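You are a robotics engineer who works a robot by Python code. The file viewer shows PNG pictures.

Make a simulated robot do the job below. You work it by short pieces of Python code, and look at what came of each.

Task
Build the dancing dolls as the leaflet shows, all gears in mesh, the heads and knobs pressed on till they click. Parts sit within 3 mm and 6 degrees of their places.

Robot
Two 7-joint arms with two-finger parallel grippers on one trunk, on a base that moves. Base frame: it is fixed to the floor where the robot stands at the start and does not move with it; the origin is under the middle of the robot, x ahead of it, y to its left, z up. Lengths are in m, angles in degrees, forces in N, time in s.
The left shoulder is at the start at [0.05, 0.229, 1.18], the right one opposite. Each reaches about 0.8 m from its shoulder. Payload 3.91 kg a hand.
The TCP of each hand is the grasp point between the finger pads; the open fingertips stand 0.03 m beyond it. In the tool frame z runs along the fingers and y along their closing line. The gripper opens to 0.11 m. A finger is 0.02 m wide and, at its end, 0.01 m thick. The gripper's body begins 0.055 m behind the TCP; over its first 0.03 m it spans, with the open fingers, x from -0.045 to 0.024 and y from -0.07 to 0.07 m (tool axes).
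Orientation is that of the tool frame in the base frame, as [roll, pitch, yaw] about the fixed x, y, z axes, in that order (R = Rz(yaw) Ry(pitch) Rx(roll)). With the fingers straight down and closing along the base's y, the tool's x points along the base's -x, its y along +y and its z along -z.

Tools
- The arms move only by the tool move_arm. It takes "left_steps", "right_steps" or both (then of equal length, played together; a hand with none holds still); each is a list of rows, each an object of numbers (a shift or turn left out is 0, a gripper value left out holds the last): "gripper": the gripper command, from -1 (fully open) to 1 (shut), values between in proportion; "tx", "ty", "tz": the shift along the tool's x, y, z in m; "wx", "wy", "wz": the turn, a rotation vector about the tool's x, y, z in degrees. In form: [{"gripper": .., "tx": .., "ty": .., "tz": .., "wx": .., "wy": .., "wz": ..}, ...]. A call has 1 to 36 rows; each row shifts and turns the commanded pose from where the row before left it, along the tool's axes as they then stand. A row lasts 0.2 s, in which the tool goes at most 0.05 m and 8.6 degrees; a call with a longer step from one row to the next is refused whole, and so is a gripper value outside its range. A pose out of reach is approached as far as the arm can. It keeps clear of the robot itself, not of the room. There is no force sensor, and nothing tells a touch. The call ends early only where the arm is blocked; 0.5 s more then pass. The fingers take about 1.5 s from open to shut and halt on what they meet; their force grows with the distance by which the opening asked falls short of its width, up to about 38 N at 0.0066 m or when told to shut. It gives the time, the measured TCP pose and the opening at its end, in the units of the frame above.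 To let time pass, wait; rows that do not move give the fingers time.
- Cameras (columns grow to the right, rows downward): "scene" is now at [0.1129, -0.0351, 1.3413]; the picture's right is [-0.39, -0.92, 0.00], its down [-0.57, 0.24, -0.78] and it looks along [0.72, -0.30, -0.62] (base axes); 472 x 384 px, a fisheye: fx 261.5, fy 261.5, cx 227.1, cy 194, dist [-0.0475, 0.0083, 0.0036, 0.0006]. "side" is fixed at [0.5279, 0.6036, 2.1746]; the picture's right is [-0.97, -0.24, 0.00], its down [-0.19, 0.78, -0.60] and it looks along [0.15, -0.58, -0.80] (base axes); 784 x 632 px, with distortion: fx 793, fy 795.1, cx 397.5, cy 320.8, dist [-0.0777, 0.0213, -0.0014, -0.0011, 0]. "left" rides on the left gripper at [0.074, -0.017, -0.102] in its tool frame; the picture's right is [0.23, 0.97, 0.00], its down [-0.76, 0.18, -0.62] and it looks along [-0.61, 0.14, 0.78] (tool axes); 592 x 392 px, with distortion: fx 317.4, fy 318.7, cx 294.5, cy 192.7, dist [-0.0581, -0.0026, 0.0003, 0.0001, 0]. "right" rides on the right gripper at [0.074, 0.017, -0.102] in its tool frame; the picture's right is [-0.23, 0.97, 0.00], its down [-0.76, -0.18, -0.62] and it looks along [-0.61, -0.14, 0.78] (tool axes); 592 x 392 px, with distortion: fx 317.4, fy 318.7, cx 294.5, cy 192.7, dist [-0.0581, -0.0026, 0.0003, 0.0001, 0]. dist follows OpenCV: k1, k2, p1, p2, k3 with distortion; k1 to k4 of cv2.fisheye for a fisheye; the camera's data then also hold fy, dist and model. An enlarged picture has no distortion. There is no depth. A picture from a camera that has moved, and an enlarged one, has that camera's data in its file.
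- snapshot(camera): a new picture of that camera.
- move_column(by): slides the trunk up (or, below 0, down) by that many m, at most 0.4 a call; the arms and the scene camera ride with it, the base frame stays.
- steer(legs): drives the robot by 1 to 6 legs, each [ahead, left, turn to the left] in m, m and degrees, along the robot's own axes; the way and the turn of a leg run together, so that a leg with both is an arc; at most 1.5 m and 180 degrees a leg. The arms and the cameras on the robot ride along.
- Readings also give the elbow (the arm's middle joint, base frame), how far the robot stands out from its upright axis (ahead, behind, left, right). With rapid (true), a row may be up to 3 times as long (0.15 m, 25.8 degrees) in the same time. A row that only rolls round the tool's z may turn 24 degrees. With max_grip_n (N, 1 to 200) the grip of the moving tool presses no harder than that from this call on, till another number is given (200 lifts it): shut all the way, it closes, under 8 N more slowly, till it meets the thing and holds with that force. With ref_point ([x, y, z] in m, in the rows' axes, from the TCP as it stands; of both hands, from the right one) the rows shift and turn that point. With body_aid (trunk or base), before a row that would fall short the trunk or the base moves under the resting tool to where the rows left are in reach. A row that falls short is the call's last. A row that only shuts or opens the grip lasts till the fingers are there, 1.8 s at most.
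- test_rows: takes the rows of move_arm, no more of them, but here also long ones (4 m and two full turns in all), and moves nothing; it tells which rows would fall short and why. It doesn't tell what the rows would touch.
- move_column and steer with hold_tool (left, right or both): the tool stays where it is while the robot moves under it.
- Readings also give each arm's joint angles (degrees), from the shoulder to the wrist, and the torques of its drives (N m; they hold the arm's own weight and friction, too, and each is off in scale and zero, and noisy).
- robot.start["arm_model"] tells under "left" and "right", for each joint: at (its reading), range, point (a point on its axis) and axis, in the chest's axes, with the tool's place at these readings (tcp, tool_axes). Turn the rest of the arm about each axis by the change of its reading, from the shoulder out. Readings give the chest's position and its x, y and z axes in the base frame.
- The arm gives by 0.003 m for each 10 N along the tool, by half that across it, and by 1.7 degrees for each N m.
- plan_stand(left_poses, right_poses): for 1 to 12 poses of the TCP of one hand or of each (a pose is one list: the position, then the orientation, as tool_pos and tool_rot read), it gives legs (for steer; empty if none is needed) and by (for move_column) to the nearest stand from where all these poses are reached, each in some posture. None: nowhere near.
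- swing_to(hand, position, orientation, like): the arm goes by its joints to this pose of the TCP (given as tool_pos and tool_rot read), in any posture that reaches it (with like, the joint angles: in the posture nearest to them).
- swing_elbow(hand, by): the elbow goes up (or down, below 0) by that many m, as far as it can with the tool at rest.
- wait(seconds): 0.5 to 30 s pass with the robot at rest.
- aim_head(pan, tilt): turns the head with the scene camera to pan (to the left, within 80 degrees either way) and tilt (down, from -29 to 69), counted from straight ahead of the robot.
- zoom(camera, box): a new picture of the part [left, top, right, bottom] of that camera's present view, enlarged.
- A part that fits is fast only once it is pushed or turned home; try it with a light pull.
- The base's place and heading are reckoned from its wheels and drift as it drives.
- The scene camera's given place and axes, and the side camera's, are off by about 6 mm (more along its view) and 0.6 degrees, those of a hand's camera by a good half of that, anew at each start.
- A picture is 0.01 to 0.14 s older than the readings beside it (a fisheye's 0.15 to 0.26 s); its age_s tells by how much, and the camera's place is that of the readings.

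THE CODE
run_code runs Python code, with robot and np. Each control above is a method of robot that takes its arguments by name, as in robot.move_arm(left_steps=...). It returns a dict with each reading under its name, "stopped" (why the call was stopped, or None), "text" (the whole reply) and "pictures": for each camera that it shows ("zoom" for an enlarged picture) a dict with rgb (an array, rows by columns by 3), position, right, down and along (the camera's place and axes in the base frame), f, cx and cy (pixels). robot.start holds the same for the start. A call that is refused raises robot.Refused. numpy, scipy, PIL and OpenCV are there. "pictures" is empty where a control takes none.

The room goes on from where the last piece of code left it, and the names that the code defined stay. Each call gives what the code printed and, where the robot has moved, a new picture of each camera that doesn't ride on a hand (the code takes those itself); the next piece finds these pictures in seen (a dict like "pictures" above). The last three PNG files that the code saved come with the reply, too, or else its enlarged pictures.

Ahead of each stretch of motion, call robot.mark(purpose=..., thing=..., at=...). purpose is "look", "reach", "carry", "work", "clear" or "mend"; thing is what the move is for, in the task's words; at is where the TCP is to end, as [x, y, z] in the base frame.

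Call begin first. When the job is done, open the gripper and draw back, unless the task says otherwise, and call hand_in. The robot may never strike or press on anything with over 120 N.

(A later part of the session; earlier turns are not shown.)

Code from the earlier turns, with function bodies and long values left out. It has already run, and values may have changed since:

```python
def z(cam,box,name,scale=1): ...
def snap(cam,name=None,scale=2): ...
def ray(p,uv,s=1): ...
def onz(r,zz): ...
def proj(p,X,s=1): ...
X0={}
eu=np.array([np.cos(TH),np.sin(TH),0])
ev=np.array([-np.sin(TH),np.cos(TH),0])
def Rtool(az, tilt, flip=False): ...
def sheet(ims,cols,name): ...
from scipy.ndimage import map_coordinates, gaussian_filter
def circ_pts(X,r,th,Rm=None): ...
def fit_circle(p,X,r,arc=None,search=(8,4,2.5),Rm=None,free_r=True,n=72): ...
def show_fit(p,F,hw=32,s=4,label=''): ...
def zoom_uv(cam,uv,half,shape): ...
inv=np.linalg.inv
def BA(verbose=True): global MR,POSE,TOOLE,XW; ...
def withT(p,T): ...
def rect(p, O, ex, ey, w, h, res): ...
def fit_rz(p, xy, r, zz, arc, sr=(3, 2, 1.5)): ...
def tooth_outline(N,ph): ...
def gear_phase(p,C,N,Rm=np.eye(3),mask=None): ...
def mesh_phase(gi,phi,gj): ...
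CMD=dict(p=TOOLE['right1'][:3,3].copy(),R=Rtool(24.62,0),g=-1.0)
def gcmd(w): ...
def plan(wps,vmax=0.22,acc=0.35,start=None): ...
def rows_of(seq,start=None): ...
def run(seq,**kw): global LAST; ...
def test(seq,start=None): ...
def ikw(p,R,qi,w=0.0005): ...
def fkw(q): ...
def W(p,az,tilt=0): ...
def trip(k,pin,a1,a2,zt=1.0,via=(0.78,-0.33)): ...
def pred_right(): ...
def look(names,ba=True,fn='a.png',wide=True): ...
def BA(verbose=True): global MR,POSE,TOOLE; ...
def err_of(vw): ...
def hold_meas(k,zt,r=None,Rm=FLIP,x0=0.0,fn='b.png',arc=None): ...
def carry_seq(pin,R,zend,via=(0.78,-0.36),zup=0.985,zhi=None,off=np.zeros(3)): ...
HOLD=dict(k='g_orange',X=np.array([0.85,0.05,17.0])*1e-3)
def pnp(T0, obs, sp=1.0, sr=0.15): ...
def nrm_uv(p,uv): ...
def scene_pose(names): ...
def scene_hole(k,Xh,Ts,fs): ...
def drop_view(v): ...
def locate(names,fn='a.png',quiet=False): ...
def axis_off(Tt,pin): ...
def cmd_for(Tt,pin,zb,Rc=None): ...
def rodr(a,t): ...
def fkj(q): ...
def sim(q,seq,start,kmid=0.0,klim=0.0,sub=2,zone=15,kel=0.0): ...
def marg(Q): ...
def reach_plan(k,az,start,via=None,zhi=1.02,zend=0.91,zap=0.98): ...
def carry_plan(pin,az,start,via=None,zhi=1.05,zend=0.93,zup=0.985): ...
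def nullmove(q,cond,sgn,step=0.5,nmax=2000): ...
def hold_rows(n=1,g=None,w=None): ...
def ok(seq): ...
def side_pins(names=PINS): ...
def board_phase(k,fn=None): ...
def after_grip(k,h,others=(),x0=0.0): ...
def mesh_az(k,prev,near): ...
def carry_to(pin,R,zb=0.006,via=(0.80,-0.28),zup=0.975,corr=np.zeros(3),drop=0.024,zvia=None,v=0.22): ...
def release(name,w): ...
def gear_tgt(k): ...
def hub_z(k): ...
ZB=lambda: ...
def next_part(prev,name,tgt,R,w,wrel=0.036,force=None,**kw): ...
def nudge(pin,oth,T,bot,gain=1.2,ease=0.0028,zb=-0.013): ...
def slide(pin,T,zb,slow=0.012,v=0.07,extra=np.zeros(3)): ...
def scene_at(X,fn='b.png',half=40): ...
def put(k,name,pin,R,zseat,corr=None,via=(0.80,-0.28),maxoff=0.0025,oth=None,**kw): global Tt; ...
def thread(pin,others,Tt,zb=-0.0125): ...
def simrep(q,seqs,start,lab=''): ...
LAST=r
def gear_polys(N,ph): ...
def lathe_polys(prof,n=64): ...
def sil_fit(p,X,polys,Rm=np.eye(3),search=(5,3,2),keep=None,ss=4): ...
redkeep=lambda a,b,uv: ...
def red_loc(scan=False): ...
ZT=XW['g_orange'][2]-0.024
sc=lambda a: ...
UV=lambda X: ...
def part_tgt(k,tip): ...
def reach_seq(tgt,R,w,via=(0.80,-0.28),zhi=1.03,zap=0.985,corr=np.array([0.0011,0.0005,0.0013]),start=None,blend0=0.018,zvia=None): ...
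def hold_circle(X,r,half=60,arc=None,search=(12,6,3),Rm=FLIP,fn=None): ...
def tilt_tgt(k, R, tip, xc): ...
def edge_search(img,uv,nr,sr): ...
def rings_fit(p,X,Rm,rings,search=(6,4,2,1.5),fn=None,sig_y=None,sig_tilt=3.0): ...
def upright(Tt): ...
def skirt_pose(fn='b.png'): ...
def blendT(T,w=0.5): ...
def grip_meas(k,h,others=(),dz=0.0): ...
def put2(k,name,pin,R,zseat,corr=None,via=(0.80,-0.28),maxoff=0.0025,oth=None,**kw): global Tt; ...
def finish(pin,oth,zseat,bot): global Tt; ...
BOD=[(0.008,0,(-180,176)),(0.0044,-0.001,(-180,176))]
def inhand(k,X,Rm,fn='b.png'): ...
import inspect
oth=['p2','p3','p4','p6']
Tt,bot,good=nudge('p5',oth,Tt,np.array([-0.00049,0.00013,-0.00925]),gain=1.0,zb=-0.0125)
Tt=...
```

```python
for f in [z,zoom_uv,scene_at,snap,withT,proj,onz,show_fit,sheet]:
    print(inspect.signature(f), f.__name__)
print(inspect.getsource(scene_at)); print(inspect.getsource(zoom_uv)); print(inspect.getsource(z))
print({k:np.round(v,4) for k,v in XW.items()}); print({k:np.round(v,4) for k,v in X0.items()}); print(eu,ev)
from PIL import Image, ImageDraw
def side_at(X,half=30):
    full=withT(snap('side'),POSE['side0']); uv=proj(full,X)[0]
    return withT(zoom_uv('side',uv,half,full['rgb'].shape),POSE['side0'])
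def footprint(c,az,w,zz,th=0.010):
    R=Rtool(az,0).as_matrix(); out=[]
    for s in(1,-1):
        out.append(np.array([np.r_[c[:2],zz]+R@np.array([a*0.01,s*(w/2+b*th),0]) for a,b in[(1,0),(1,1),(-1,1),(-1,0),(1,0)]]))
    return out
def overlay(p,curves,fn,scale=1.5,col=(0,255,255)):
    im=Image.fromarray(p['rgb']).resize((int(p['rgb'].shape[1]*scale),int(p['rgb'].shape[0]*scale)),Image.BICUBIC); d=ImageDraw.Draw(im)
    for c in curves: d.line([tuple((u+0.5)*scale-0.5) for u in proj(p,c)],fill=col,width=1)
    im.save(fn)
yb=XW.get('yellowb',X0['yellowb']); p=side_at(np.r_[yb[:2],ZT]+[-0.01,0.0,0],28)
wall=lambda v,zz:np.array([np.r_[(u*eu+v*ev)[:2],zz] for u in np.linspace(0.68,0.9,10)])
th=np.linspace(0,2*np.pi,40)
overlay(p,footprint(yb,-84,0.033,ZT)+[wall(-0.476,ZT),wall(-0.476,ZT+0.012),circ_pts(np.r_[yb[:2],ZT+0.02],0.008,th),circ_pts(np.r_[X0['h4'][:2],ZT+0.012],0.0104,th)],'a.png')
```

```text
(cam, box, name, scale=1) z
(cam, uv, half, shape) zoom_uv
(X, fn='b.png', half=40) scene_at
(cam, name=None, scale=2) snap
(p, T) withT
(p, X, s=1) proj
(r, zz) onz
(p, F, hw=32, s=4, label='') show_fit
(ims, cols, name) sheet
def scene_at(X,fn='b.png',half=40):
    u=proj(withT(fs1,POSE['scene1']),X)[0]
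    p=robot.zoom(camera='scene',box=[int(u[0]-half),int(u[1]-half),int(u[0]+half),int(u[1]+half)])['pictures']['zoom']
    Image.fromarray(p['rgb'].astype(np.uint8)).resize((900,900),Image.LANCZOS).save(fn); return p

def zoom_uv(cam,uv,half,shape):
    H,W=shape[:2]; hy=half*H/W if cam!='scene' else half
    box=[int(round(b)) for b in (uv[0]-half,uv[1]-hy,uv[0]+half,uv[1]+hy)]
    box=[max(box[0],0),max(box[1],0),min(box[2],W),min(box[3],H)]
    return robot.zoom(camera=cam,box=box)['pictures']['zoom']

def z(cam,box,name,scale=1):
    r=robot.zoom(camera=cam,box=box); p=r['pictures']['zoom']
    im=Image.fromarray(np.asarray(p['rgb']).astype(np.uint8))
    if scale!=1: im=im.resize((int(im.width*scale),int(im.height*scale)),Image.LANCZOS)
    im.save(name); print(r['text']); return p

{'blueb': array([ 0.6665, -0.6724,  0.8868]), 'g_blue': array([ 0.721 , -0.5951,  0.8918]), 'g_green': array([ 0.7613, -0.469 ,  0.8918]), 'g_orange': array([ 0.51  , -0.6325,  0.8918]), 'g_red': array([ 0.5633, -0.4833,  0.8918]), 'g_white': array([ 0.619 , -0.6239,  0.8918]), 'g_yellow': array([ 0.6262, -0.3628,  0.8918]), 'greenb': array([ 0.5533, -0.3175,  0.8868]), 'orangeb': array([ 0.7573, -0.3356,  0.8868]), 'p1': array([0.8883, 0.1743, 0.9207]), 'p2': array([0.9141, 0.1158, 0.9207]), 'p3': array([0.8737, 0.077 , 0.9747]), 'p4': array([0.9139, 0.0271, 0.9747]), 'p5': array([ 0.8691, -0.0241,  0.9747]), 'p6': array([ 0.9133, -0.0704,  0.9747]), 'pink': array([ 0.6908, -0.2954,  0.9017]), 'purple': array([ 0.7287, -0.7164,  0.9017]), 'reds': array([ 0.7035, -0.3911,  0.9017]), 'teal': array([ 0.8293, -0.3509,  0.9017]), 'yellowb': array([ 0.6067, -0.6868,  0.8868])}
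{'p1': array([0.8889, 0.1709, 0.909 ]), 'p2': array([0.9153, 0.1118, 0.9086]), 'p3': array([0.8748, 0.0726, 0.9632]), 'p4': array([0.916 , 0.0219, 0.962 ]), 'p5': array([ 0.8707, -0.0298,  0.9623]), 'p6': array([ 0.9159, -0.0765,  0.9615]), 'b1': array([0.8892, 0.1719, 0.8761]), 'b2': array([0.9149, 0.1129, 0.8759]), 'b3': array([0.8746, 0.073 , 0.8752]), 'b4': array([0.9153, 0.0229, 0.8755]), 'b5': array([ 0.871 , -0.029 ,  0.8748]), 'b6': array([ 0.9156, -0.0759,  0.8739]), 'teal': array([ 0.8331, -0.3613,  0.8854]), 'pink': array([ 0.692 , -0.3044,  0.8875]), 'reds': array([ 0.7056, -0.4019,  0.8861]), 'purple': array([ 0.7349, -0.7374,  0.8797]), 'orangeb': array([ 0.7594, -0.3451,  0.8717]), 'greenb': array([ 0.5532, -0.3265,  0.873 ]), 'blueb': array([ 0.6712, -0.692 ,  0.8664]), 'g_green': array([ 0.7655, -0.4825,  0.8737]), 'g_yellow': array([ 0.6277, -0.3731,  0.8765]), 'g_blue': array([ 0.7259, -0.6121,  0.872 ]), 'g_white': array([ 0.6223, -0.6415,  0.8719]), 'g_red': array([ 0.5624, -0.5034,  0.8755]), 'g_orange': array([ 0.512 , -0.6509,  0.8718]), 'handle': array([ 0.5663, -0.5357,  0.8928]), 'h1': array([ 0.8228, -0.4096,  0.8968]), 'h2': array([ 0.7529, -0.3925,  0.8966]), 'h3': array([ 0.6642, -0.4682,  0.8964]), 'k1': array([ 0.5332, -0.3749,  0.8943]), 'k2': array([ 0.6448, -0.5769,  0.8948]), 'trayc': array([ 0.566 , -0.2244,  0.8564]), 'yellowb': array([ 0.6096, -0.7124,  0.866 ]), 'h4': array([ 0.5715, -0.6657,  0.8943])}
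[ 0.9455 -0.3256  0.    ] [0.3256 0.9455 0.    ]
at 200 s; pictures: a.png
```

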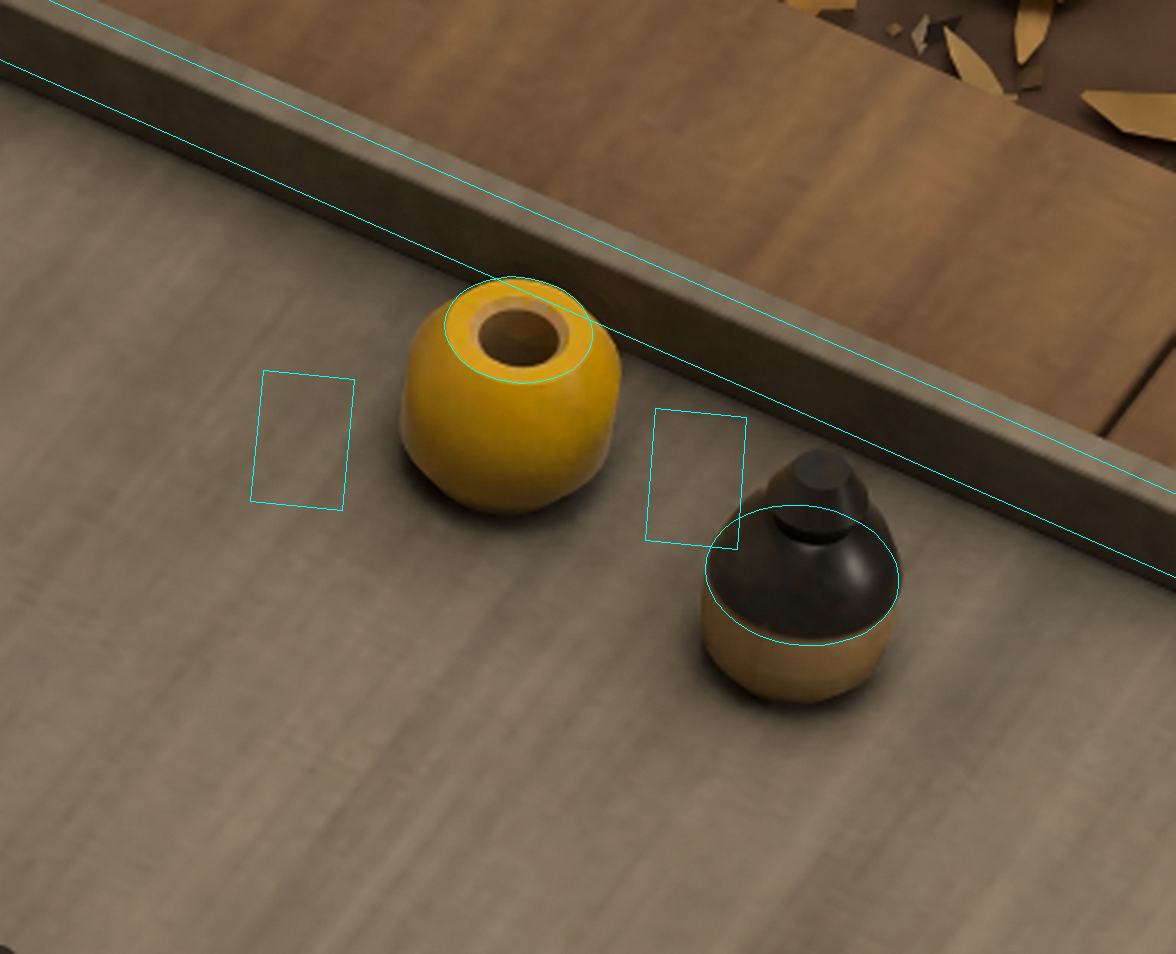

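```python
tgt=part_tgt('yellowb',0.0036); Ry=Rtool(-89,0); corr=np.array([0.001,-0.0015,0.001])
st=dict(CMD,g=gcmd(0.032))
hov=tgt+[0,0,0.036]
def reach_hover(hov,R,w,via,zhi,zap,corr,st,zvia=None,blend0=0.018):
    e=np.array(hov)-corr
    ws=[dict(p=[*st['p'][:2],zhi],blend=blend0,v=0.15,R=st['R'],w=0.055*(1-st['g']))]
    if via is not None: ws+=[dict(p=[*via,zvia or zhi],blend=0.12)]
    s_=plan(ws+[dict(p=[*e[:2],zap],R=R,w=w,blend=0.04),dict(p=e,v=0.12)],start=st); return s_+[s_[-1]]
seq=reach_hover(hov,Ry,0.032,(0.78,-0.36),1.035,0.995,corr,st)
print(len(seq),ok(seq)); print(np.round(sim(LAST['right_joint angles'],seq,CMD,0.003,0.15)[::3]))
test([W(CMD['p']+[0,0,0.05],12),W([0.78,-0.36,1.03],-35),W([*tgt[:2],0.99],-89),W(tgt,-89),W([*tgt[:2],0.97],-89),W([0.78,-0.36,1.04],-40),W([0.914,0.027,1.04],5),W([0.914,0.027,0.975],5)])
print(gcmd(0.032),[round(s['g'],3) for s in seq[::4]])
```

```text
26 True
[[  58.   47.  -58.   94.   69.  -98.   52.]
 [  62.   50.  -55.   98.   74. -104.   53.]
 [  53.   71.  -50.  109.   81.  -98.   58.]
 [  43.   98.  -51.  114.   92.  -80.   63.]
 [  43.  117.  -66.  111.  102.  -65.   63.]
 [  46.  126.  -82.  102.  111.  -58.   61.]
 [  53.  128.  -97.   84.  120.  -57.   53.]
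 [  64.  122. -112.   62.  127.  -61.   41.]
 [  72.  119. -122.   58.  128.  -58.   39.]]
8 every row is in reach
0.4181818181818182 [0.418, 0.418, 0.418, 0.418, 0.418, 0.418, 0.418]
at 200 s; pictures: scene, side
```

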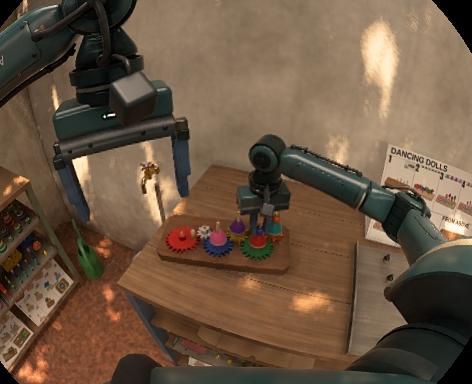

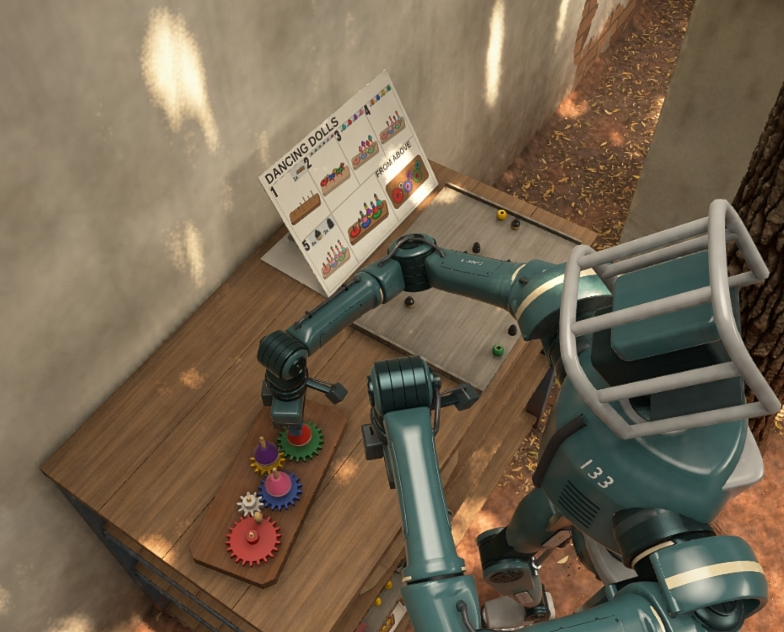

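```python
release('blue body',0.032)
robot.mark(purpose='reach',thing='yellow body',at=[float(a) for a in tgt])
run(seq)
full,Tt=pred_right(); print('tool-cmd',np.round((Tt[:3,3]-CMD['p'])*1e3,2))
Rm=Tt[:3,:3].T; X=(inv(Tt)@np.r_[XW['yellowb']+[0,0,0.001],1])[:3]; print('expected',np.round(X*1e3,2))
Xm,Rm_=inhand('yellowb',X,Rm); print('world',np.round((Tt@np.r_[Xm,1])[:3],4))
p=withT(zoom_uv('right',proj(withT(full,MR),X)[0],120,full['rgb'].shape),Tt@MR)
overlay(p,footprint(Tt[:3,3],-89,0.032,ZT)+[wall(-0.4735,ZT),wall(-0.4735,ZT+0.012),circ_pts(np.r_[X0['h4'][:2],ZT+0.012],0.0104,th)],'a.png',2)
```

```text
t 201.0 rows 1 stopped None pos [ 0.8701 -0.026   0.9755] read-cmd mm [ 0.9 -3.  -0. ] rot [ 0.04 -0.2  -0.1 ] w 0.0323
  q [57.2, 47.7, -58.1, 94.0, 68.7, -97.2, 51.4] tau [12.29, 3.19, 6.69, 1.98, 0.08, 0.08, -0.11] chest [0.3132, 0.0211, 1.2444] elbow [0.7193, -0.2856, 1.1332]
t 206.4 rows 26 stopped None pos [ 0.6079 -0.6883  0.9377] read-cmd mm [ 2.2 -3.   1.3] rot [ 0.1 -0.1 -0. ] w 0.0323
  q [73.2, 118.1, -121.7, 55.9, 127.3, -58.7, 38.2] tau [-5.59, 4.13, 3.87, -3.91, 0.01, 0.23, -0.04] chest [0.3134, 0.021, 1.2445] elbow [0.4547, -0.4733, 1.2756]
tool-cmd [ 2.47 -3.16  0.95]
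expected [ 1.61 -1.51 49.56]
circle r 0.0044 -> [12.65  1.06 28.55] rms 0.52
rings rms [0.84 0.6 ] top [15.01  1.91 22.18] turned by [-1.07  7.18  0.01]
world [ 0.6098 -0.6734  0.9152]
at 206 s; pictures: scene, side, b.png, a.png
```

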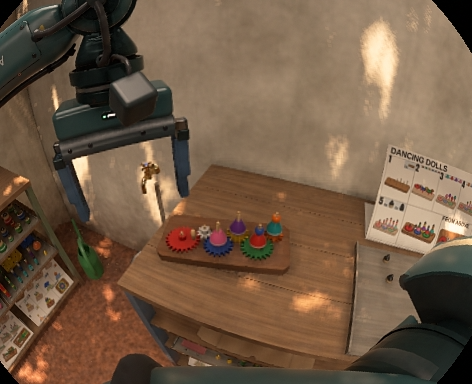

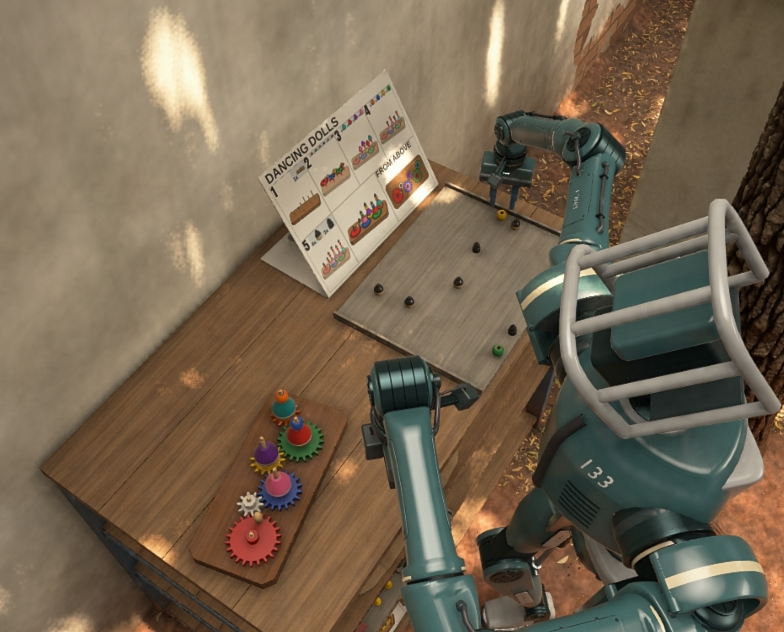

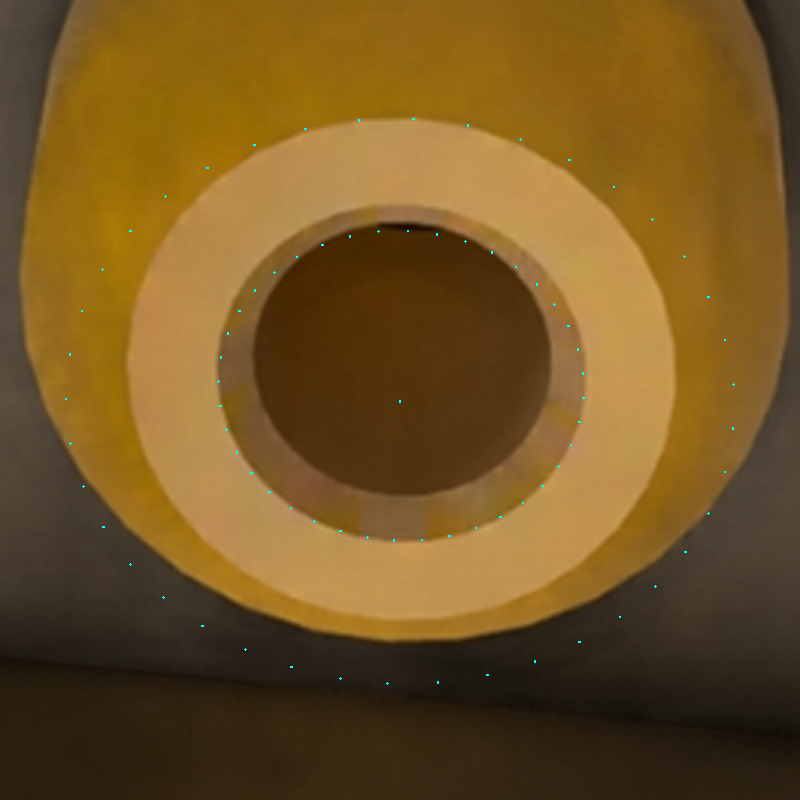

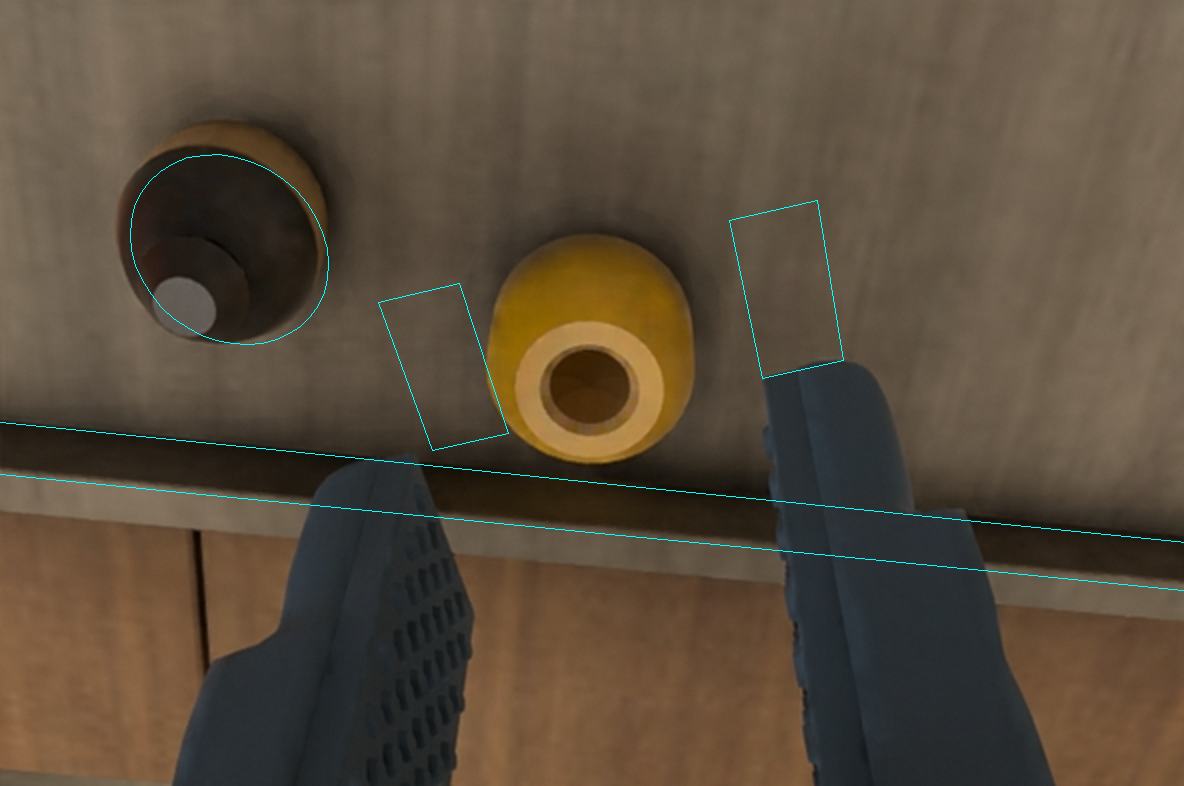

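```python
full,Tt=pred_right(); Tc=Tt@MR; fl=withT(full,Tc)
pz=withT(zoom_uv('right',proj(fl,XW['yellowb'])[0],50,full['rgb'].shape),Tc)
F=fit_circle(pz,XW['yellowb']+[0,0,0.001],0.008,search=(20,10,5,2.5),n=120); print(F['r'],F['rms'])
Yb=onz(ray(pz,F['uv']),ZT+0.020); o,d=ray(pz,F['uv']); print('body on plane',np.round(Yb,4),'by size',np.round(o+d*np.linalg.norm(F['X']-o)*0.008/F['r'],4),'tool',np.round(Tt[:3,3],4))
print('in tool',np.round((inv(Tt)@np.r_[Yb,1])[:3]*1e3,2))
a=show_fit(pz,F,130,2)
Xh=np.r_[X0['h4'][:2],ZT+0.029]
ph=withT(zoom_uv('right',proj(fl,Xh-[0,0,0.012])[0],40,full['rgb'].shape),Tc); PH4=ph
F2=fit_circle(ph,Xh,0.0027,search=(25,10,5,2.5),n=90); print(F2['r'],F2['rms'],np.round(onz(ray(ph,F2['uv']),ZT+0.029),4))
show_fit(ph,F2,190,2).save('b.png'); a.save('a.png')
Image.fromarray(ph['rgb']).resize((1184,784),Image.LANCZOS).save('c.png')
```

```text
0.008345232704988681 0.7788194068326584
body on plane [ 0.6062 -0.686   0.8878] by size [ 0.607  -0.6832  0.8937] tool [ 0.6081 -0.6884  0.9373]
in tool [ 2.36 -2.01 49.55]
0.003016807092529631 0.05657975034746805 [ 0.5711 -0.6642  0.8968]
at 206 s; pictures: b.png, a.png, c.png
```

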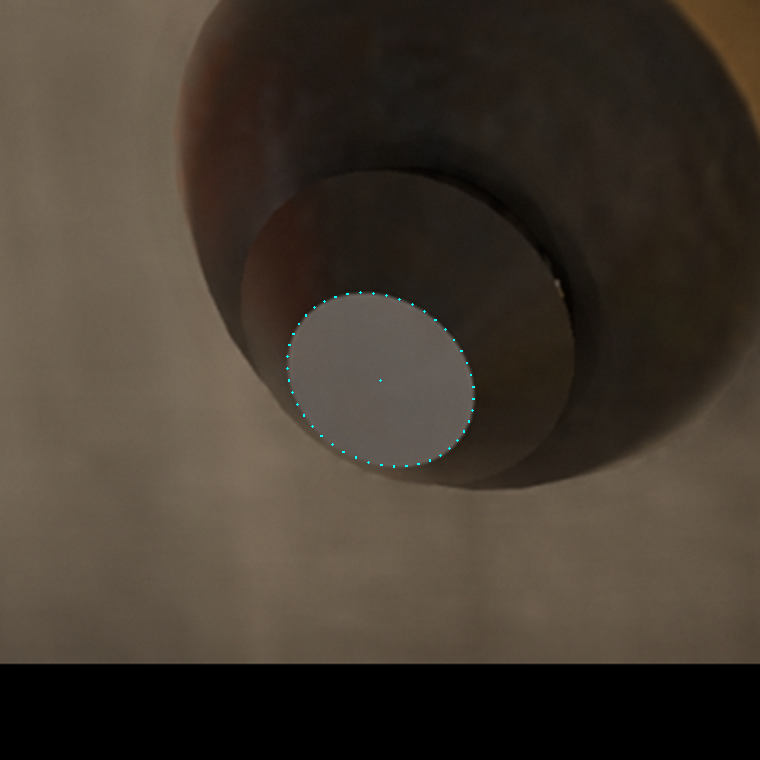

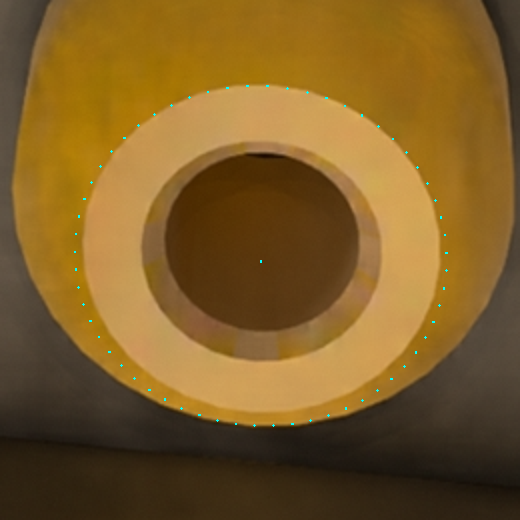

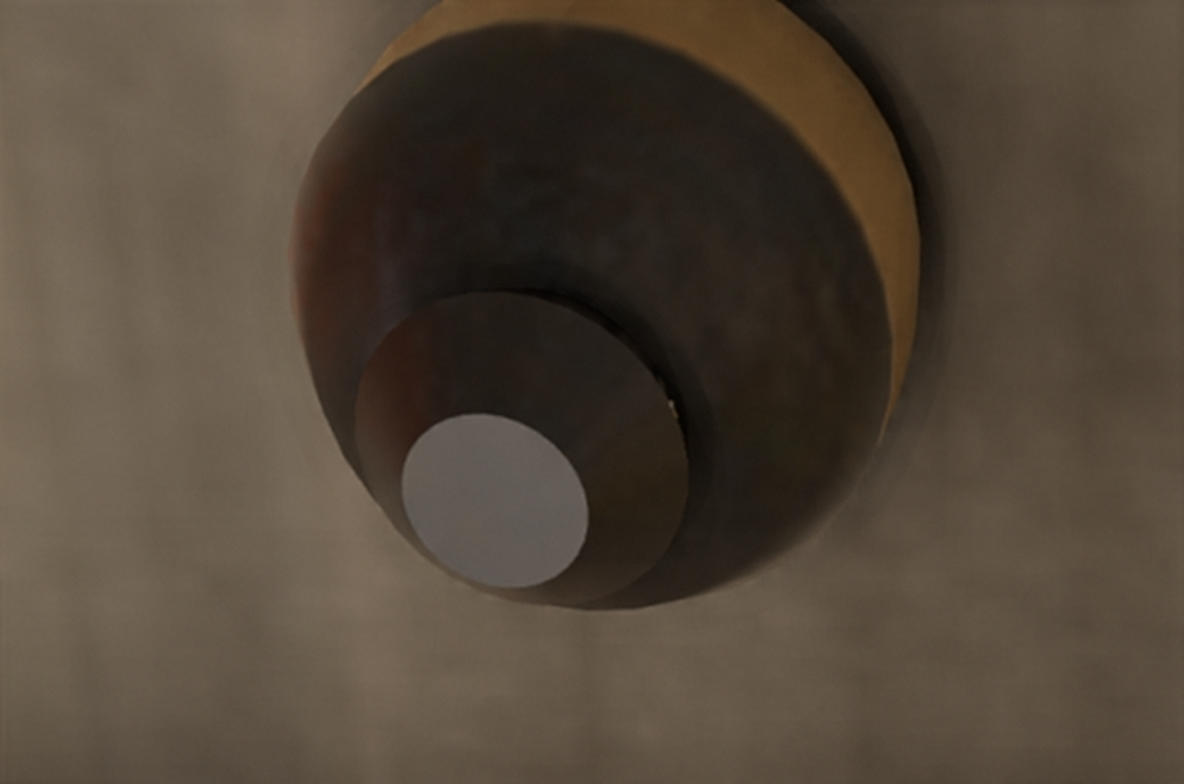

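```python
Xb,Rb=rings_fit(pz,Yb+[0,0.0003,0],np.eye(3),BOD,search=(8,4,2,1.5),sig_tilt=0.02,fn='a.png')
o,d=ray(pz,proj(pz,Xb)[0]); Yb=onz((o,d),ZT+0.020); print(np.round(Xb,4),np.round(Yb,4))
assert np.linalg.norm(Xb-Yb)<0.002
XW['yellowb']=np.r_[Yb[:2],0.8868]; X0['h4']=np.r_[0.5711,-0.6642,0.8968]
off=Tt[:3,3]-CMD['p']; e=part_tgt('yellowb',0.0036)-off*[1,0.9,1]; print(e-CMD['p'])
seq=plan([dict(p=e+[0,0,0.022],v=0.06,blend=0.005),dict(p=e,v=0.05)]); assert ok(seq)
robot.mark(purpose='reach',thing='yellow body',at=[float(a) for a in part_tgt('yellowb',0.0036)])
run(seq+[dict(seq[-1],g=1.0)])
grip_meas('yellowb',0.020,dz=0.001); snap('right','c.png')
```

```text
rings rms [0.13 0.17] top [ 606.2  -685.84  887.36] turned by [-0. -0.  0.]
[ 0.6062 -0.6858  0.8874] [ 0.6063 -0.6856  0.8878]
[-0.0019  0.0025 -0.0359]
t 208.6 rows 6 stopped None pos [ 0.6056 -0.6837  0.9011] read-cmd mm [ 1.8 -0.9  0.7] rot [ 0.1 -0.2 -0. ] w 0.0204
  q [80.2, 116.1, -131.1, 54.2, 128.4, -54.9, 37.5] tau [-6.01, 2.1, 3.58, -3.71, 0.0, 0.11, -0.02] chest [0.3133, 0.0211, 1.2445] elbow [0.4611, -0.4761, 1.2521]
tool-cmd [ 2.59 -0.27  0.27] expected [-2.59  0.   12.9 ]
circle r 0.0044 -> [ 9.57  3.21 -5.04] rms 0.7
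rings rms [0.82 0.46] top [10.67  3.39 -7.57] turned by [-3.    0.03 -0.  ]
in hand [10.67  3.39 -7.57] [-0.001   0.0495  0.9988]
at 209 s; pictures: scene, side, a.png, b.png, c.png
```

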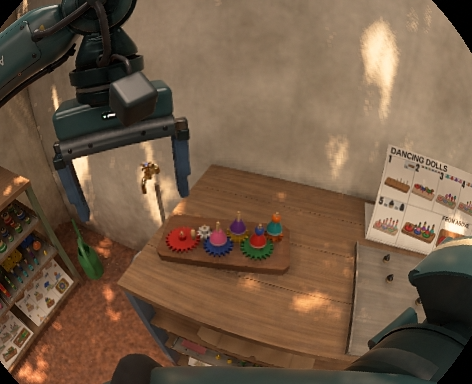

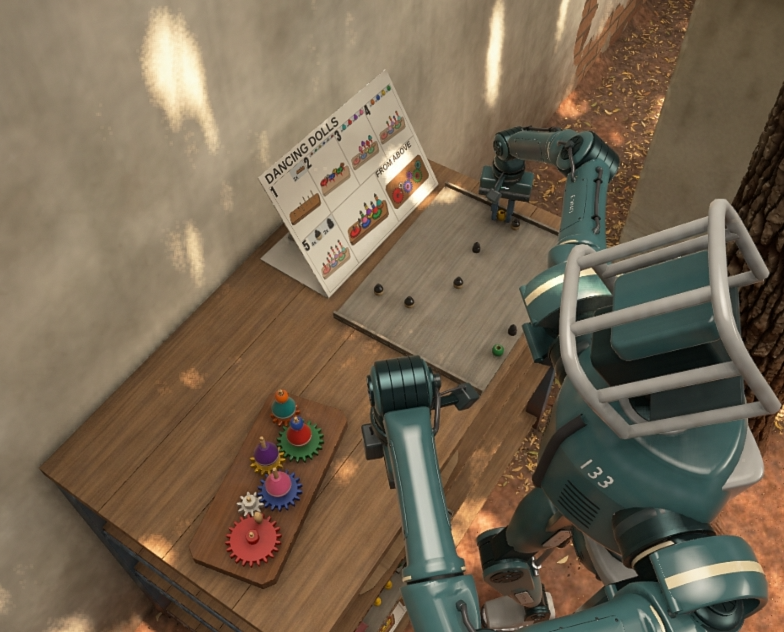

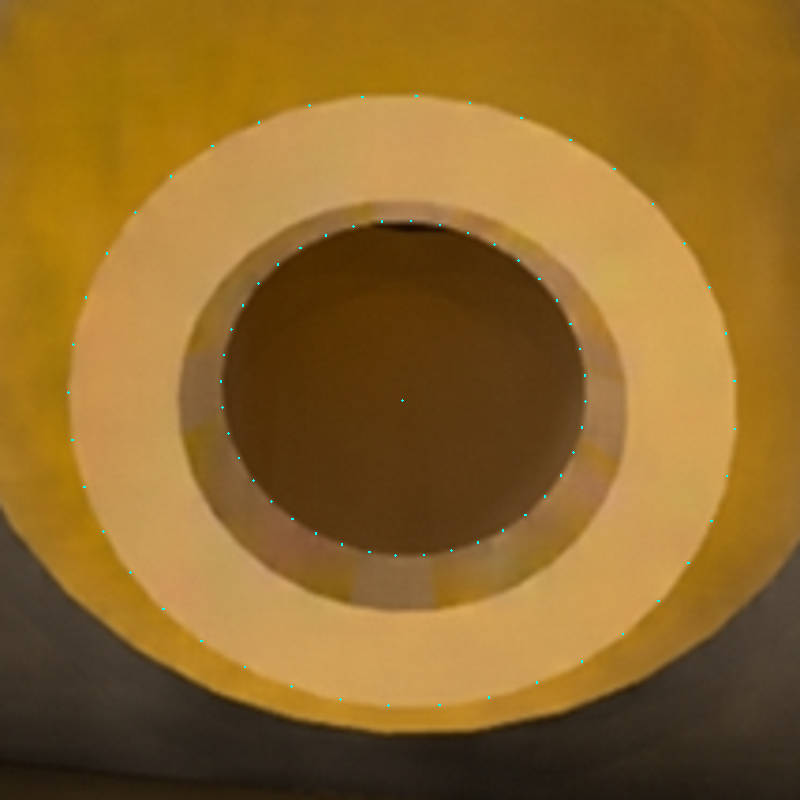

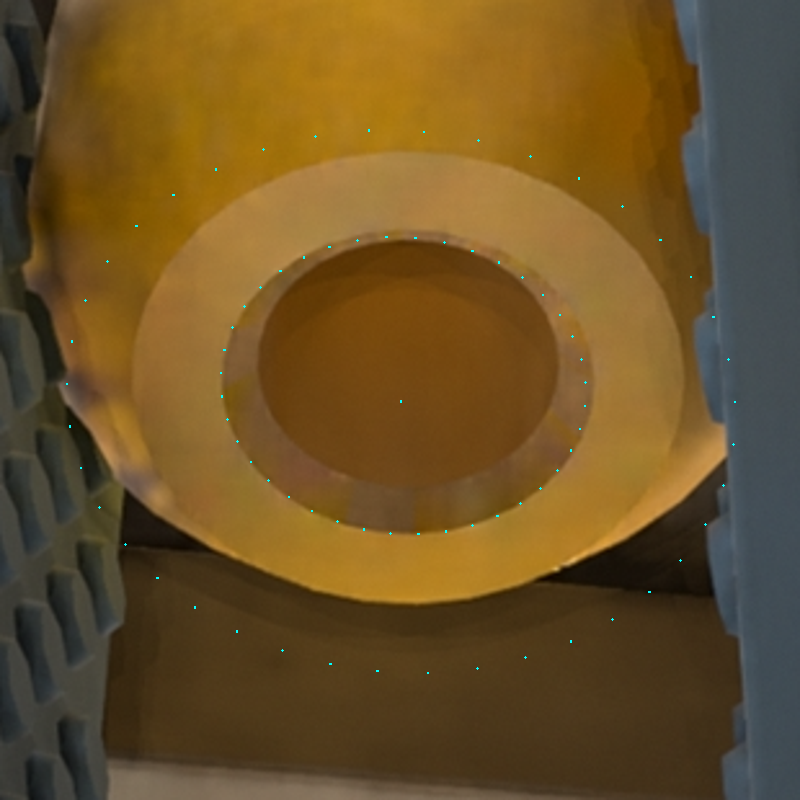

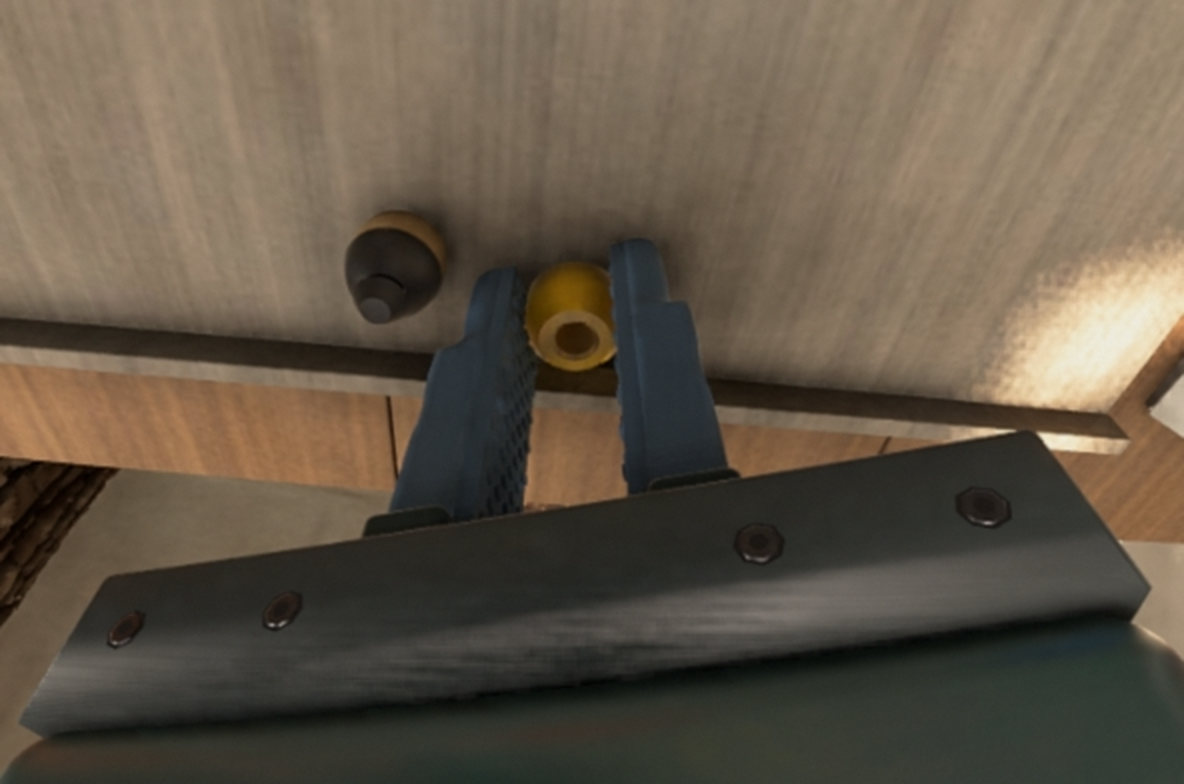

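```python
def ring_grid(p,X,Rm,rings,rx=0.004,ry=0.001,rz=0.002,step=0.00025,sig=2.0):
    g=gaussian_filter(p['rgb'].astype(float),(sig,sig,0)); gy,gx=np.gradient(g,axis=(0,1)); c=p['position']
    dl=Rm.T@(c-X); a0=np.arctan2(dl[1],dl[0]); ths=[a0+np.radians(np.linspace(a[0],a[1],48)) for _,_,a in rings]
    P=np.vstack([circ_pts(X+Rm[:,2]*zz,r_,t,Rm) for (r_,zz,_),t in zip(rings,ths)]); P2=np.vstack([circ_pts(X+Rm[:,2]*zz,r_,t+0.01,Rm) for (r_,zz,_),t in zip(rings,ths)])
    tg=proj(p,P2)-proj(p,P); nr=np.stack([tg[:,1],-tg[:,0]],1); nr/=np.linalg.norm(nr,axis=1)[:,None]
    D=np.stack(np.meshgrid(np.arange(-rx,rx+1e-9,step*0.6),np.arange(-ry,ry+1e-9,step*0.6),np.arange(-rz,rz+1e-9,step*4),indexing='ij'),-1).reshape(-1,3)
    uv=proj(p,(P[None]+D[:,None]).reshape(-1,3)).reshape(len(D),-1,2); iu=np.clip(np.round(uv[...,0]).astype(int),0,g.shape[1]-1); iv=np.clip(np.round(uv[...,1]).astype(int),0,g.shape[0]-1)
    s=np.sqrt(np.linalg.norm(gx[iv,iu]*nr[None,:,0,None]+gy[iv,iu]*nr[None,:,1,None],axis=-1)).mean(1)
    return X+D[s.argmax()]
BOD3=BOD+[(0.0054,0,(-180,176))]
def inhand(k,X,Rm,fn='b.png'):
    full=snap('right'); pz=withT(zoom_uv('right',proj(withT(full,MR),X)[0],50,full['rgb'].shape),MR)
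    a=ring_grid(pz,X,Rm,BOD3)
    return rings_fit(pz,a,Rm,BOD,fn=fn,sig_tilt=0.15,search=(4,2,1.5))
grip_meas('yellowb',0.020,dz=0.001)
```

```text
tool-cmd [ 2.59 -0.27  0.27] expected [-2.59  0.   12.9 ]
rings rms [0.19 0.17] top [-2.56  0.09 12.96] turned by [0.01 0.32 0.  ]
in hand [-2.56  0.09 12.96] [ 0.0041 -0.003   1.    ]
at 209 s; pictures: b.png
```

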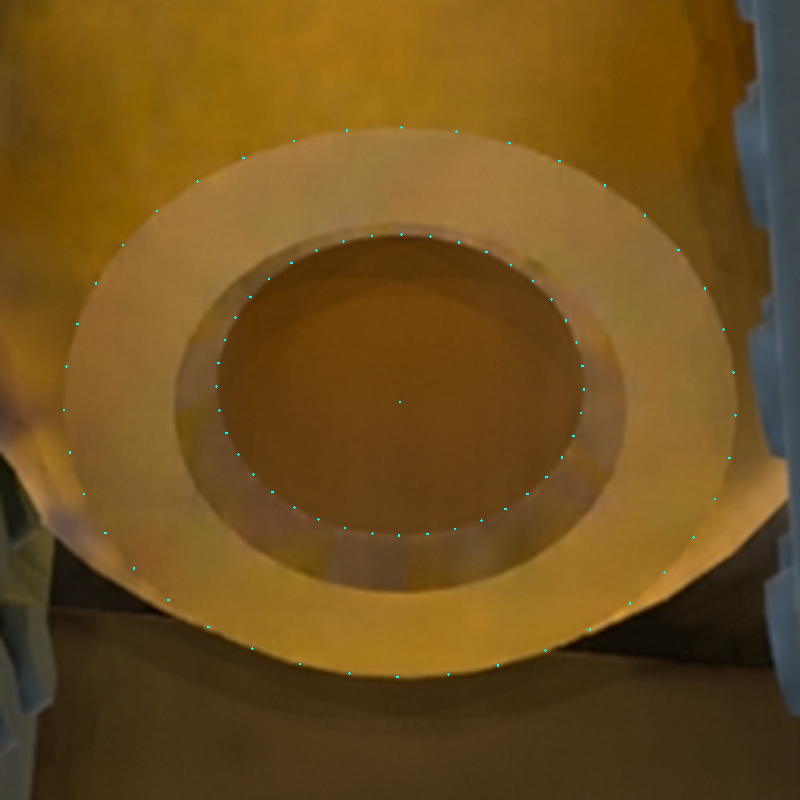

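```python
print(put2('yellowb','yellow body','p4',Rtool(0,0),-0.0293,via=(0.78,-0.36),zup=0.97,oth=['p1','p2','p3','p5','p6']))
```

```text
t 214.0 rows 26 stopped None pos [0.9109 0.0273 1.0129] read-cmd mm [ 1.3 -0.3  1.1] rot [0.1 0.  0. ] w 0.0204
  q [66.5, 36.1, -59.0, 78.7, 67.9, -101.5, 59.8] tau [13.83, 1.12, 5.81, 2.13, -0.02, 0.21, -0.02] chest [0.3135, 0.0222, 1.2434] elbow [0.7471, -0.2173, 1.1506]
locate ['p2', 'p3', 'p5', 'p6'] shift [-0.85  0.04  0.1  -0.02  0.    0.03] res [ 0.1 -0.3  0.   0.6  0.2  0.1 -0.2 -0.3] 
  tool-cmd [1.46 0.28 1.16] rot-cmd [ 0.14 -0.03 -0.09]
rings rms [0.21 0.15] top [-2.61  0.05 13.13] turned by [0.02 0.16 0.  ]
moved in hand 0.18 turned 0.16
  top - pin [-0.2   0.94 25.2 ] bottom - pin [-0.33  0.92  5.2 ]
t 214.8 rows 3 stopped None pos [0.9107 0.0269 1.0053] read-cmd mm [ 0.9 -0.2  1.7] rot [0.1 0.  0. ] w 0.0204
  q [66.5, 36.7, -60.7, 78.5, 68.5, -99.8, 59.7] tau [13.89, 1.63, 6.11, 1.55, -0.05, 0.18, -0.09] chest [0.314, 0.0218, 1.2454] elbow [0.7464, -0.2228, 1.1522]
locate ['p2', 'p3', 'p5', 'p6'] shift [-0.14 -0.17 -0.27 -0.01 -0.01  0.04] res [ 0.2  0.1 -0.1  0.2  0.3  0.1 -0.4 -0.2] 
  tool-cmd [ 1.72 -0.37  1.92] rot-cmd [ 0.17  0.   -0.07]
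  top - pin [ 0.25 -0.27 17.75] bottom - pin [ 0.11 -0.28 -2.25]
  top - pin [ 0.28 -0.37 17.75] bottom - pin [ 0.14 -0.37 -2.25]
t 215.8 rows 3 stopped None pos [0.9104 0.0265 0.996 ] read-cmd mm [ 0.8 -0.9  2.3] rot [ 0.2 -0.1  0. ] w 0.0204
  q [65.5, 36.7, -60.9, 78.4, 67.9, -98.7, 59.6] tau [13.19, 2.56, 6.2, 1.43, 0.08, -0.1, -0.07] chest [0.3141, 0.0218, 1.2454] elbow [0.7456, -0.2175, 1.1483]
locate ['p2', 'p3', 'p5', 'p6'] shift [-0.37 -0.56  0.25  0.01 -0.01  0.04] res [-0.1  0.  -0.1  0.3  0.4 -0.1 -0.3 -0.2] 
  tool-cmd [ 1.48 -0.73  1.98] rot-cmd [ 0.24 -0.13 -0.08]
  top - pin [-0.11 -0.25  7.87] bottom - pin [ -0.2   -0.23 -12.13]
t 217.1 rows 5 stopped None pos [0.9111 0.0273 0.9775] read-cmd mm [ 1.3 -0.4  1. ] rot [ 0.2 -0.3 -0.1] w 0.0204
  q [63.8, 36.4, -61.3, 77.8, 66.8, -96.7, 59.3] tau [12.88, 0.7, 5.11, 1.53, 0.35, -0.44, -0.09] chest [0.314, 0.0219, 1.2454] elbow [0.7415, -0.2222, 1.1394]
  top - pin [ -0.14  -0.12 -10.82] bottom - pin [ -0.16  -0.11 -30.82]
True
at 217 s; pictures: scene, side, a.png, c.png, b.png
```

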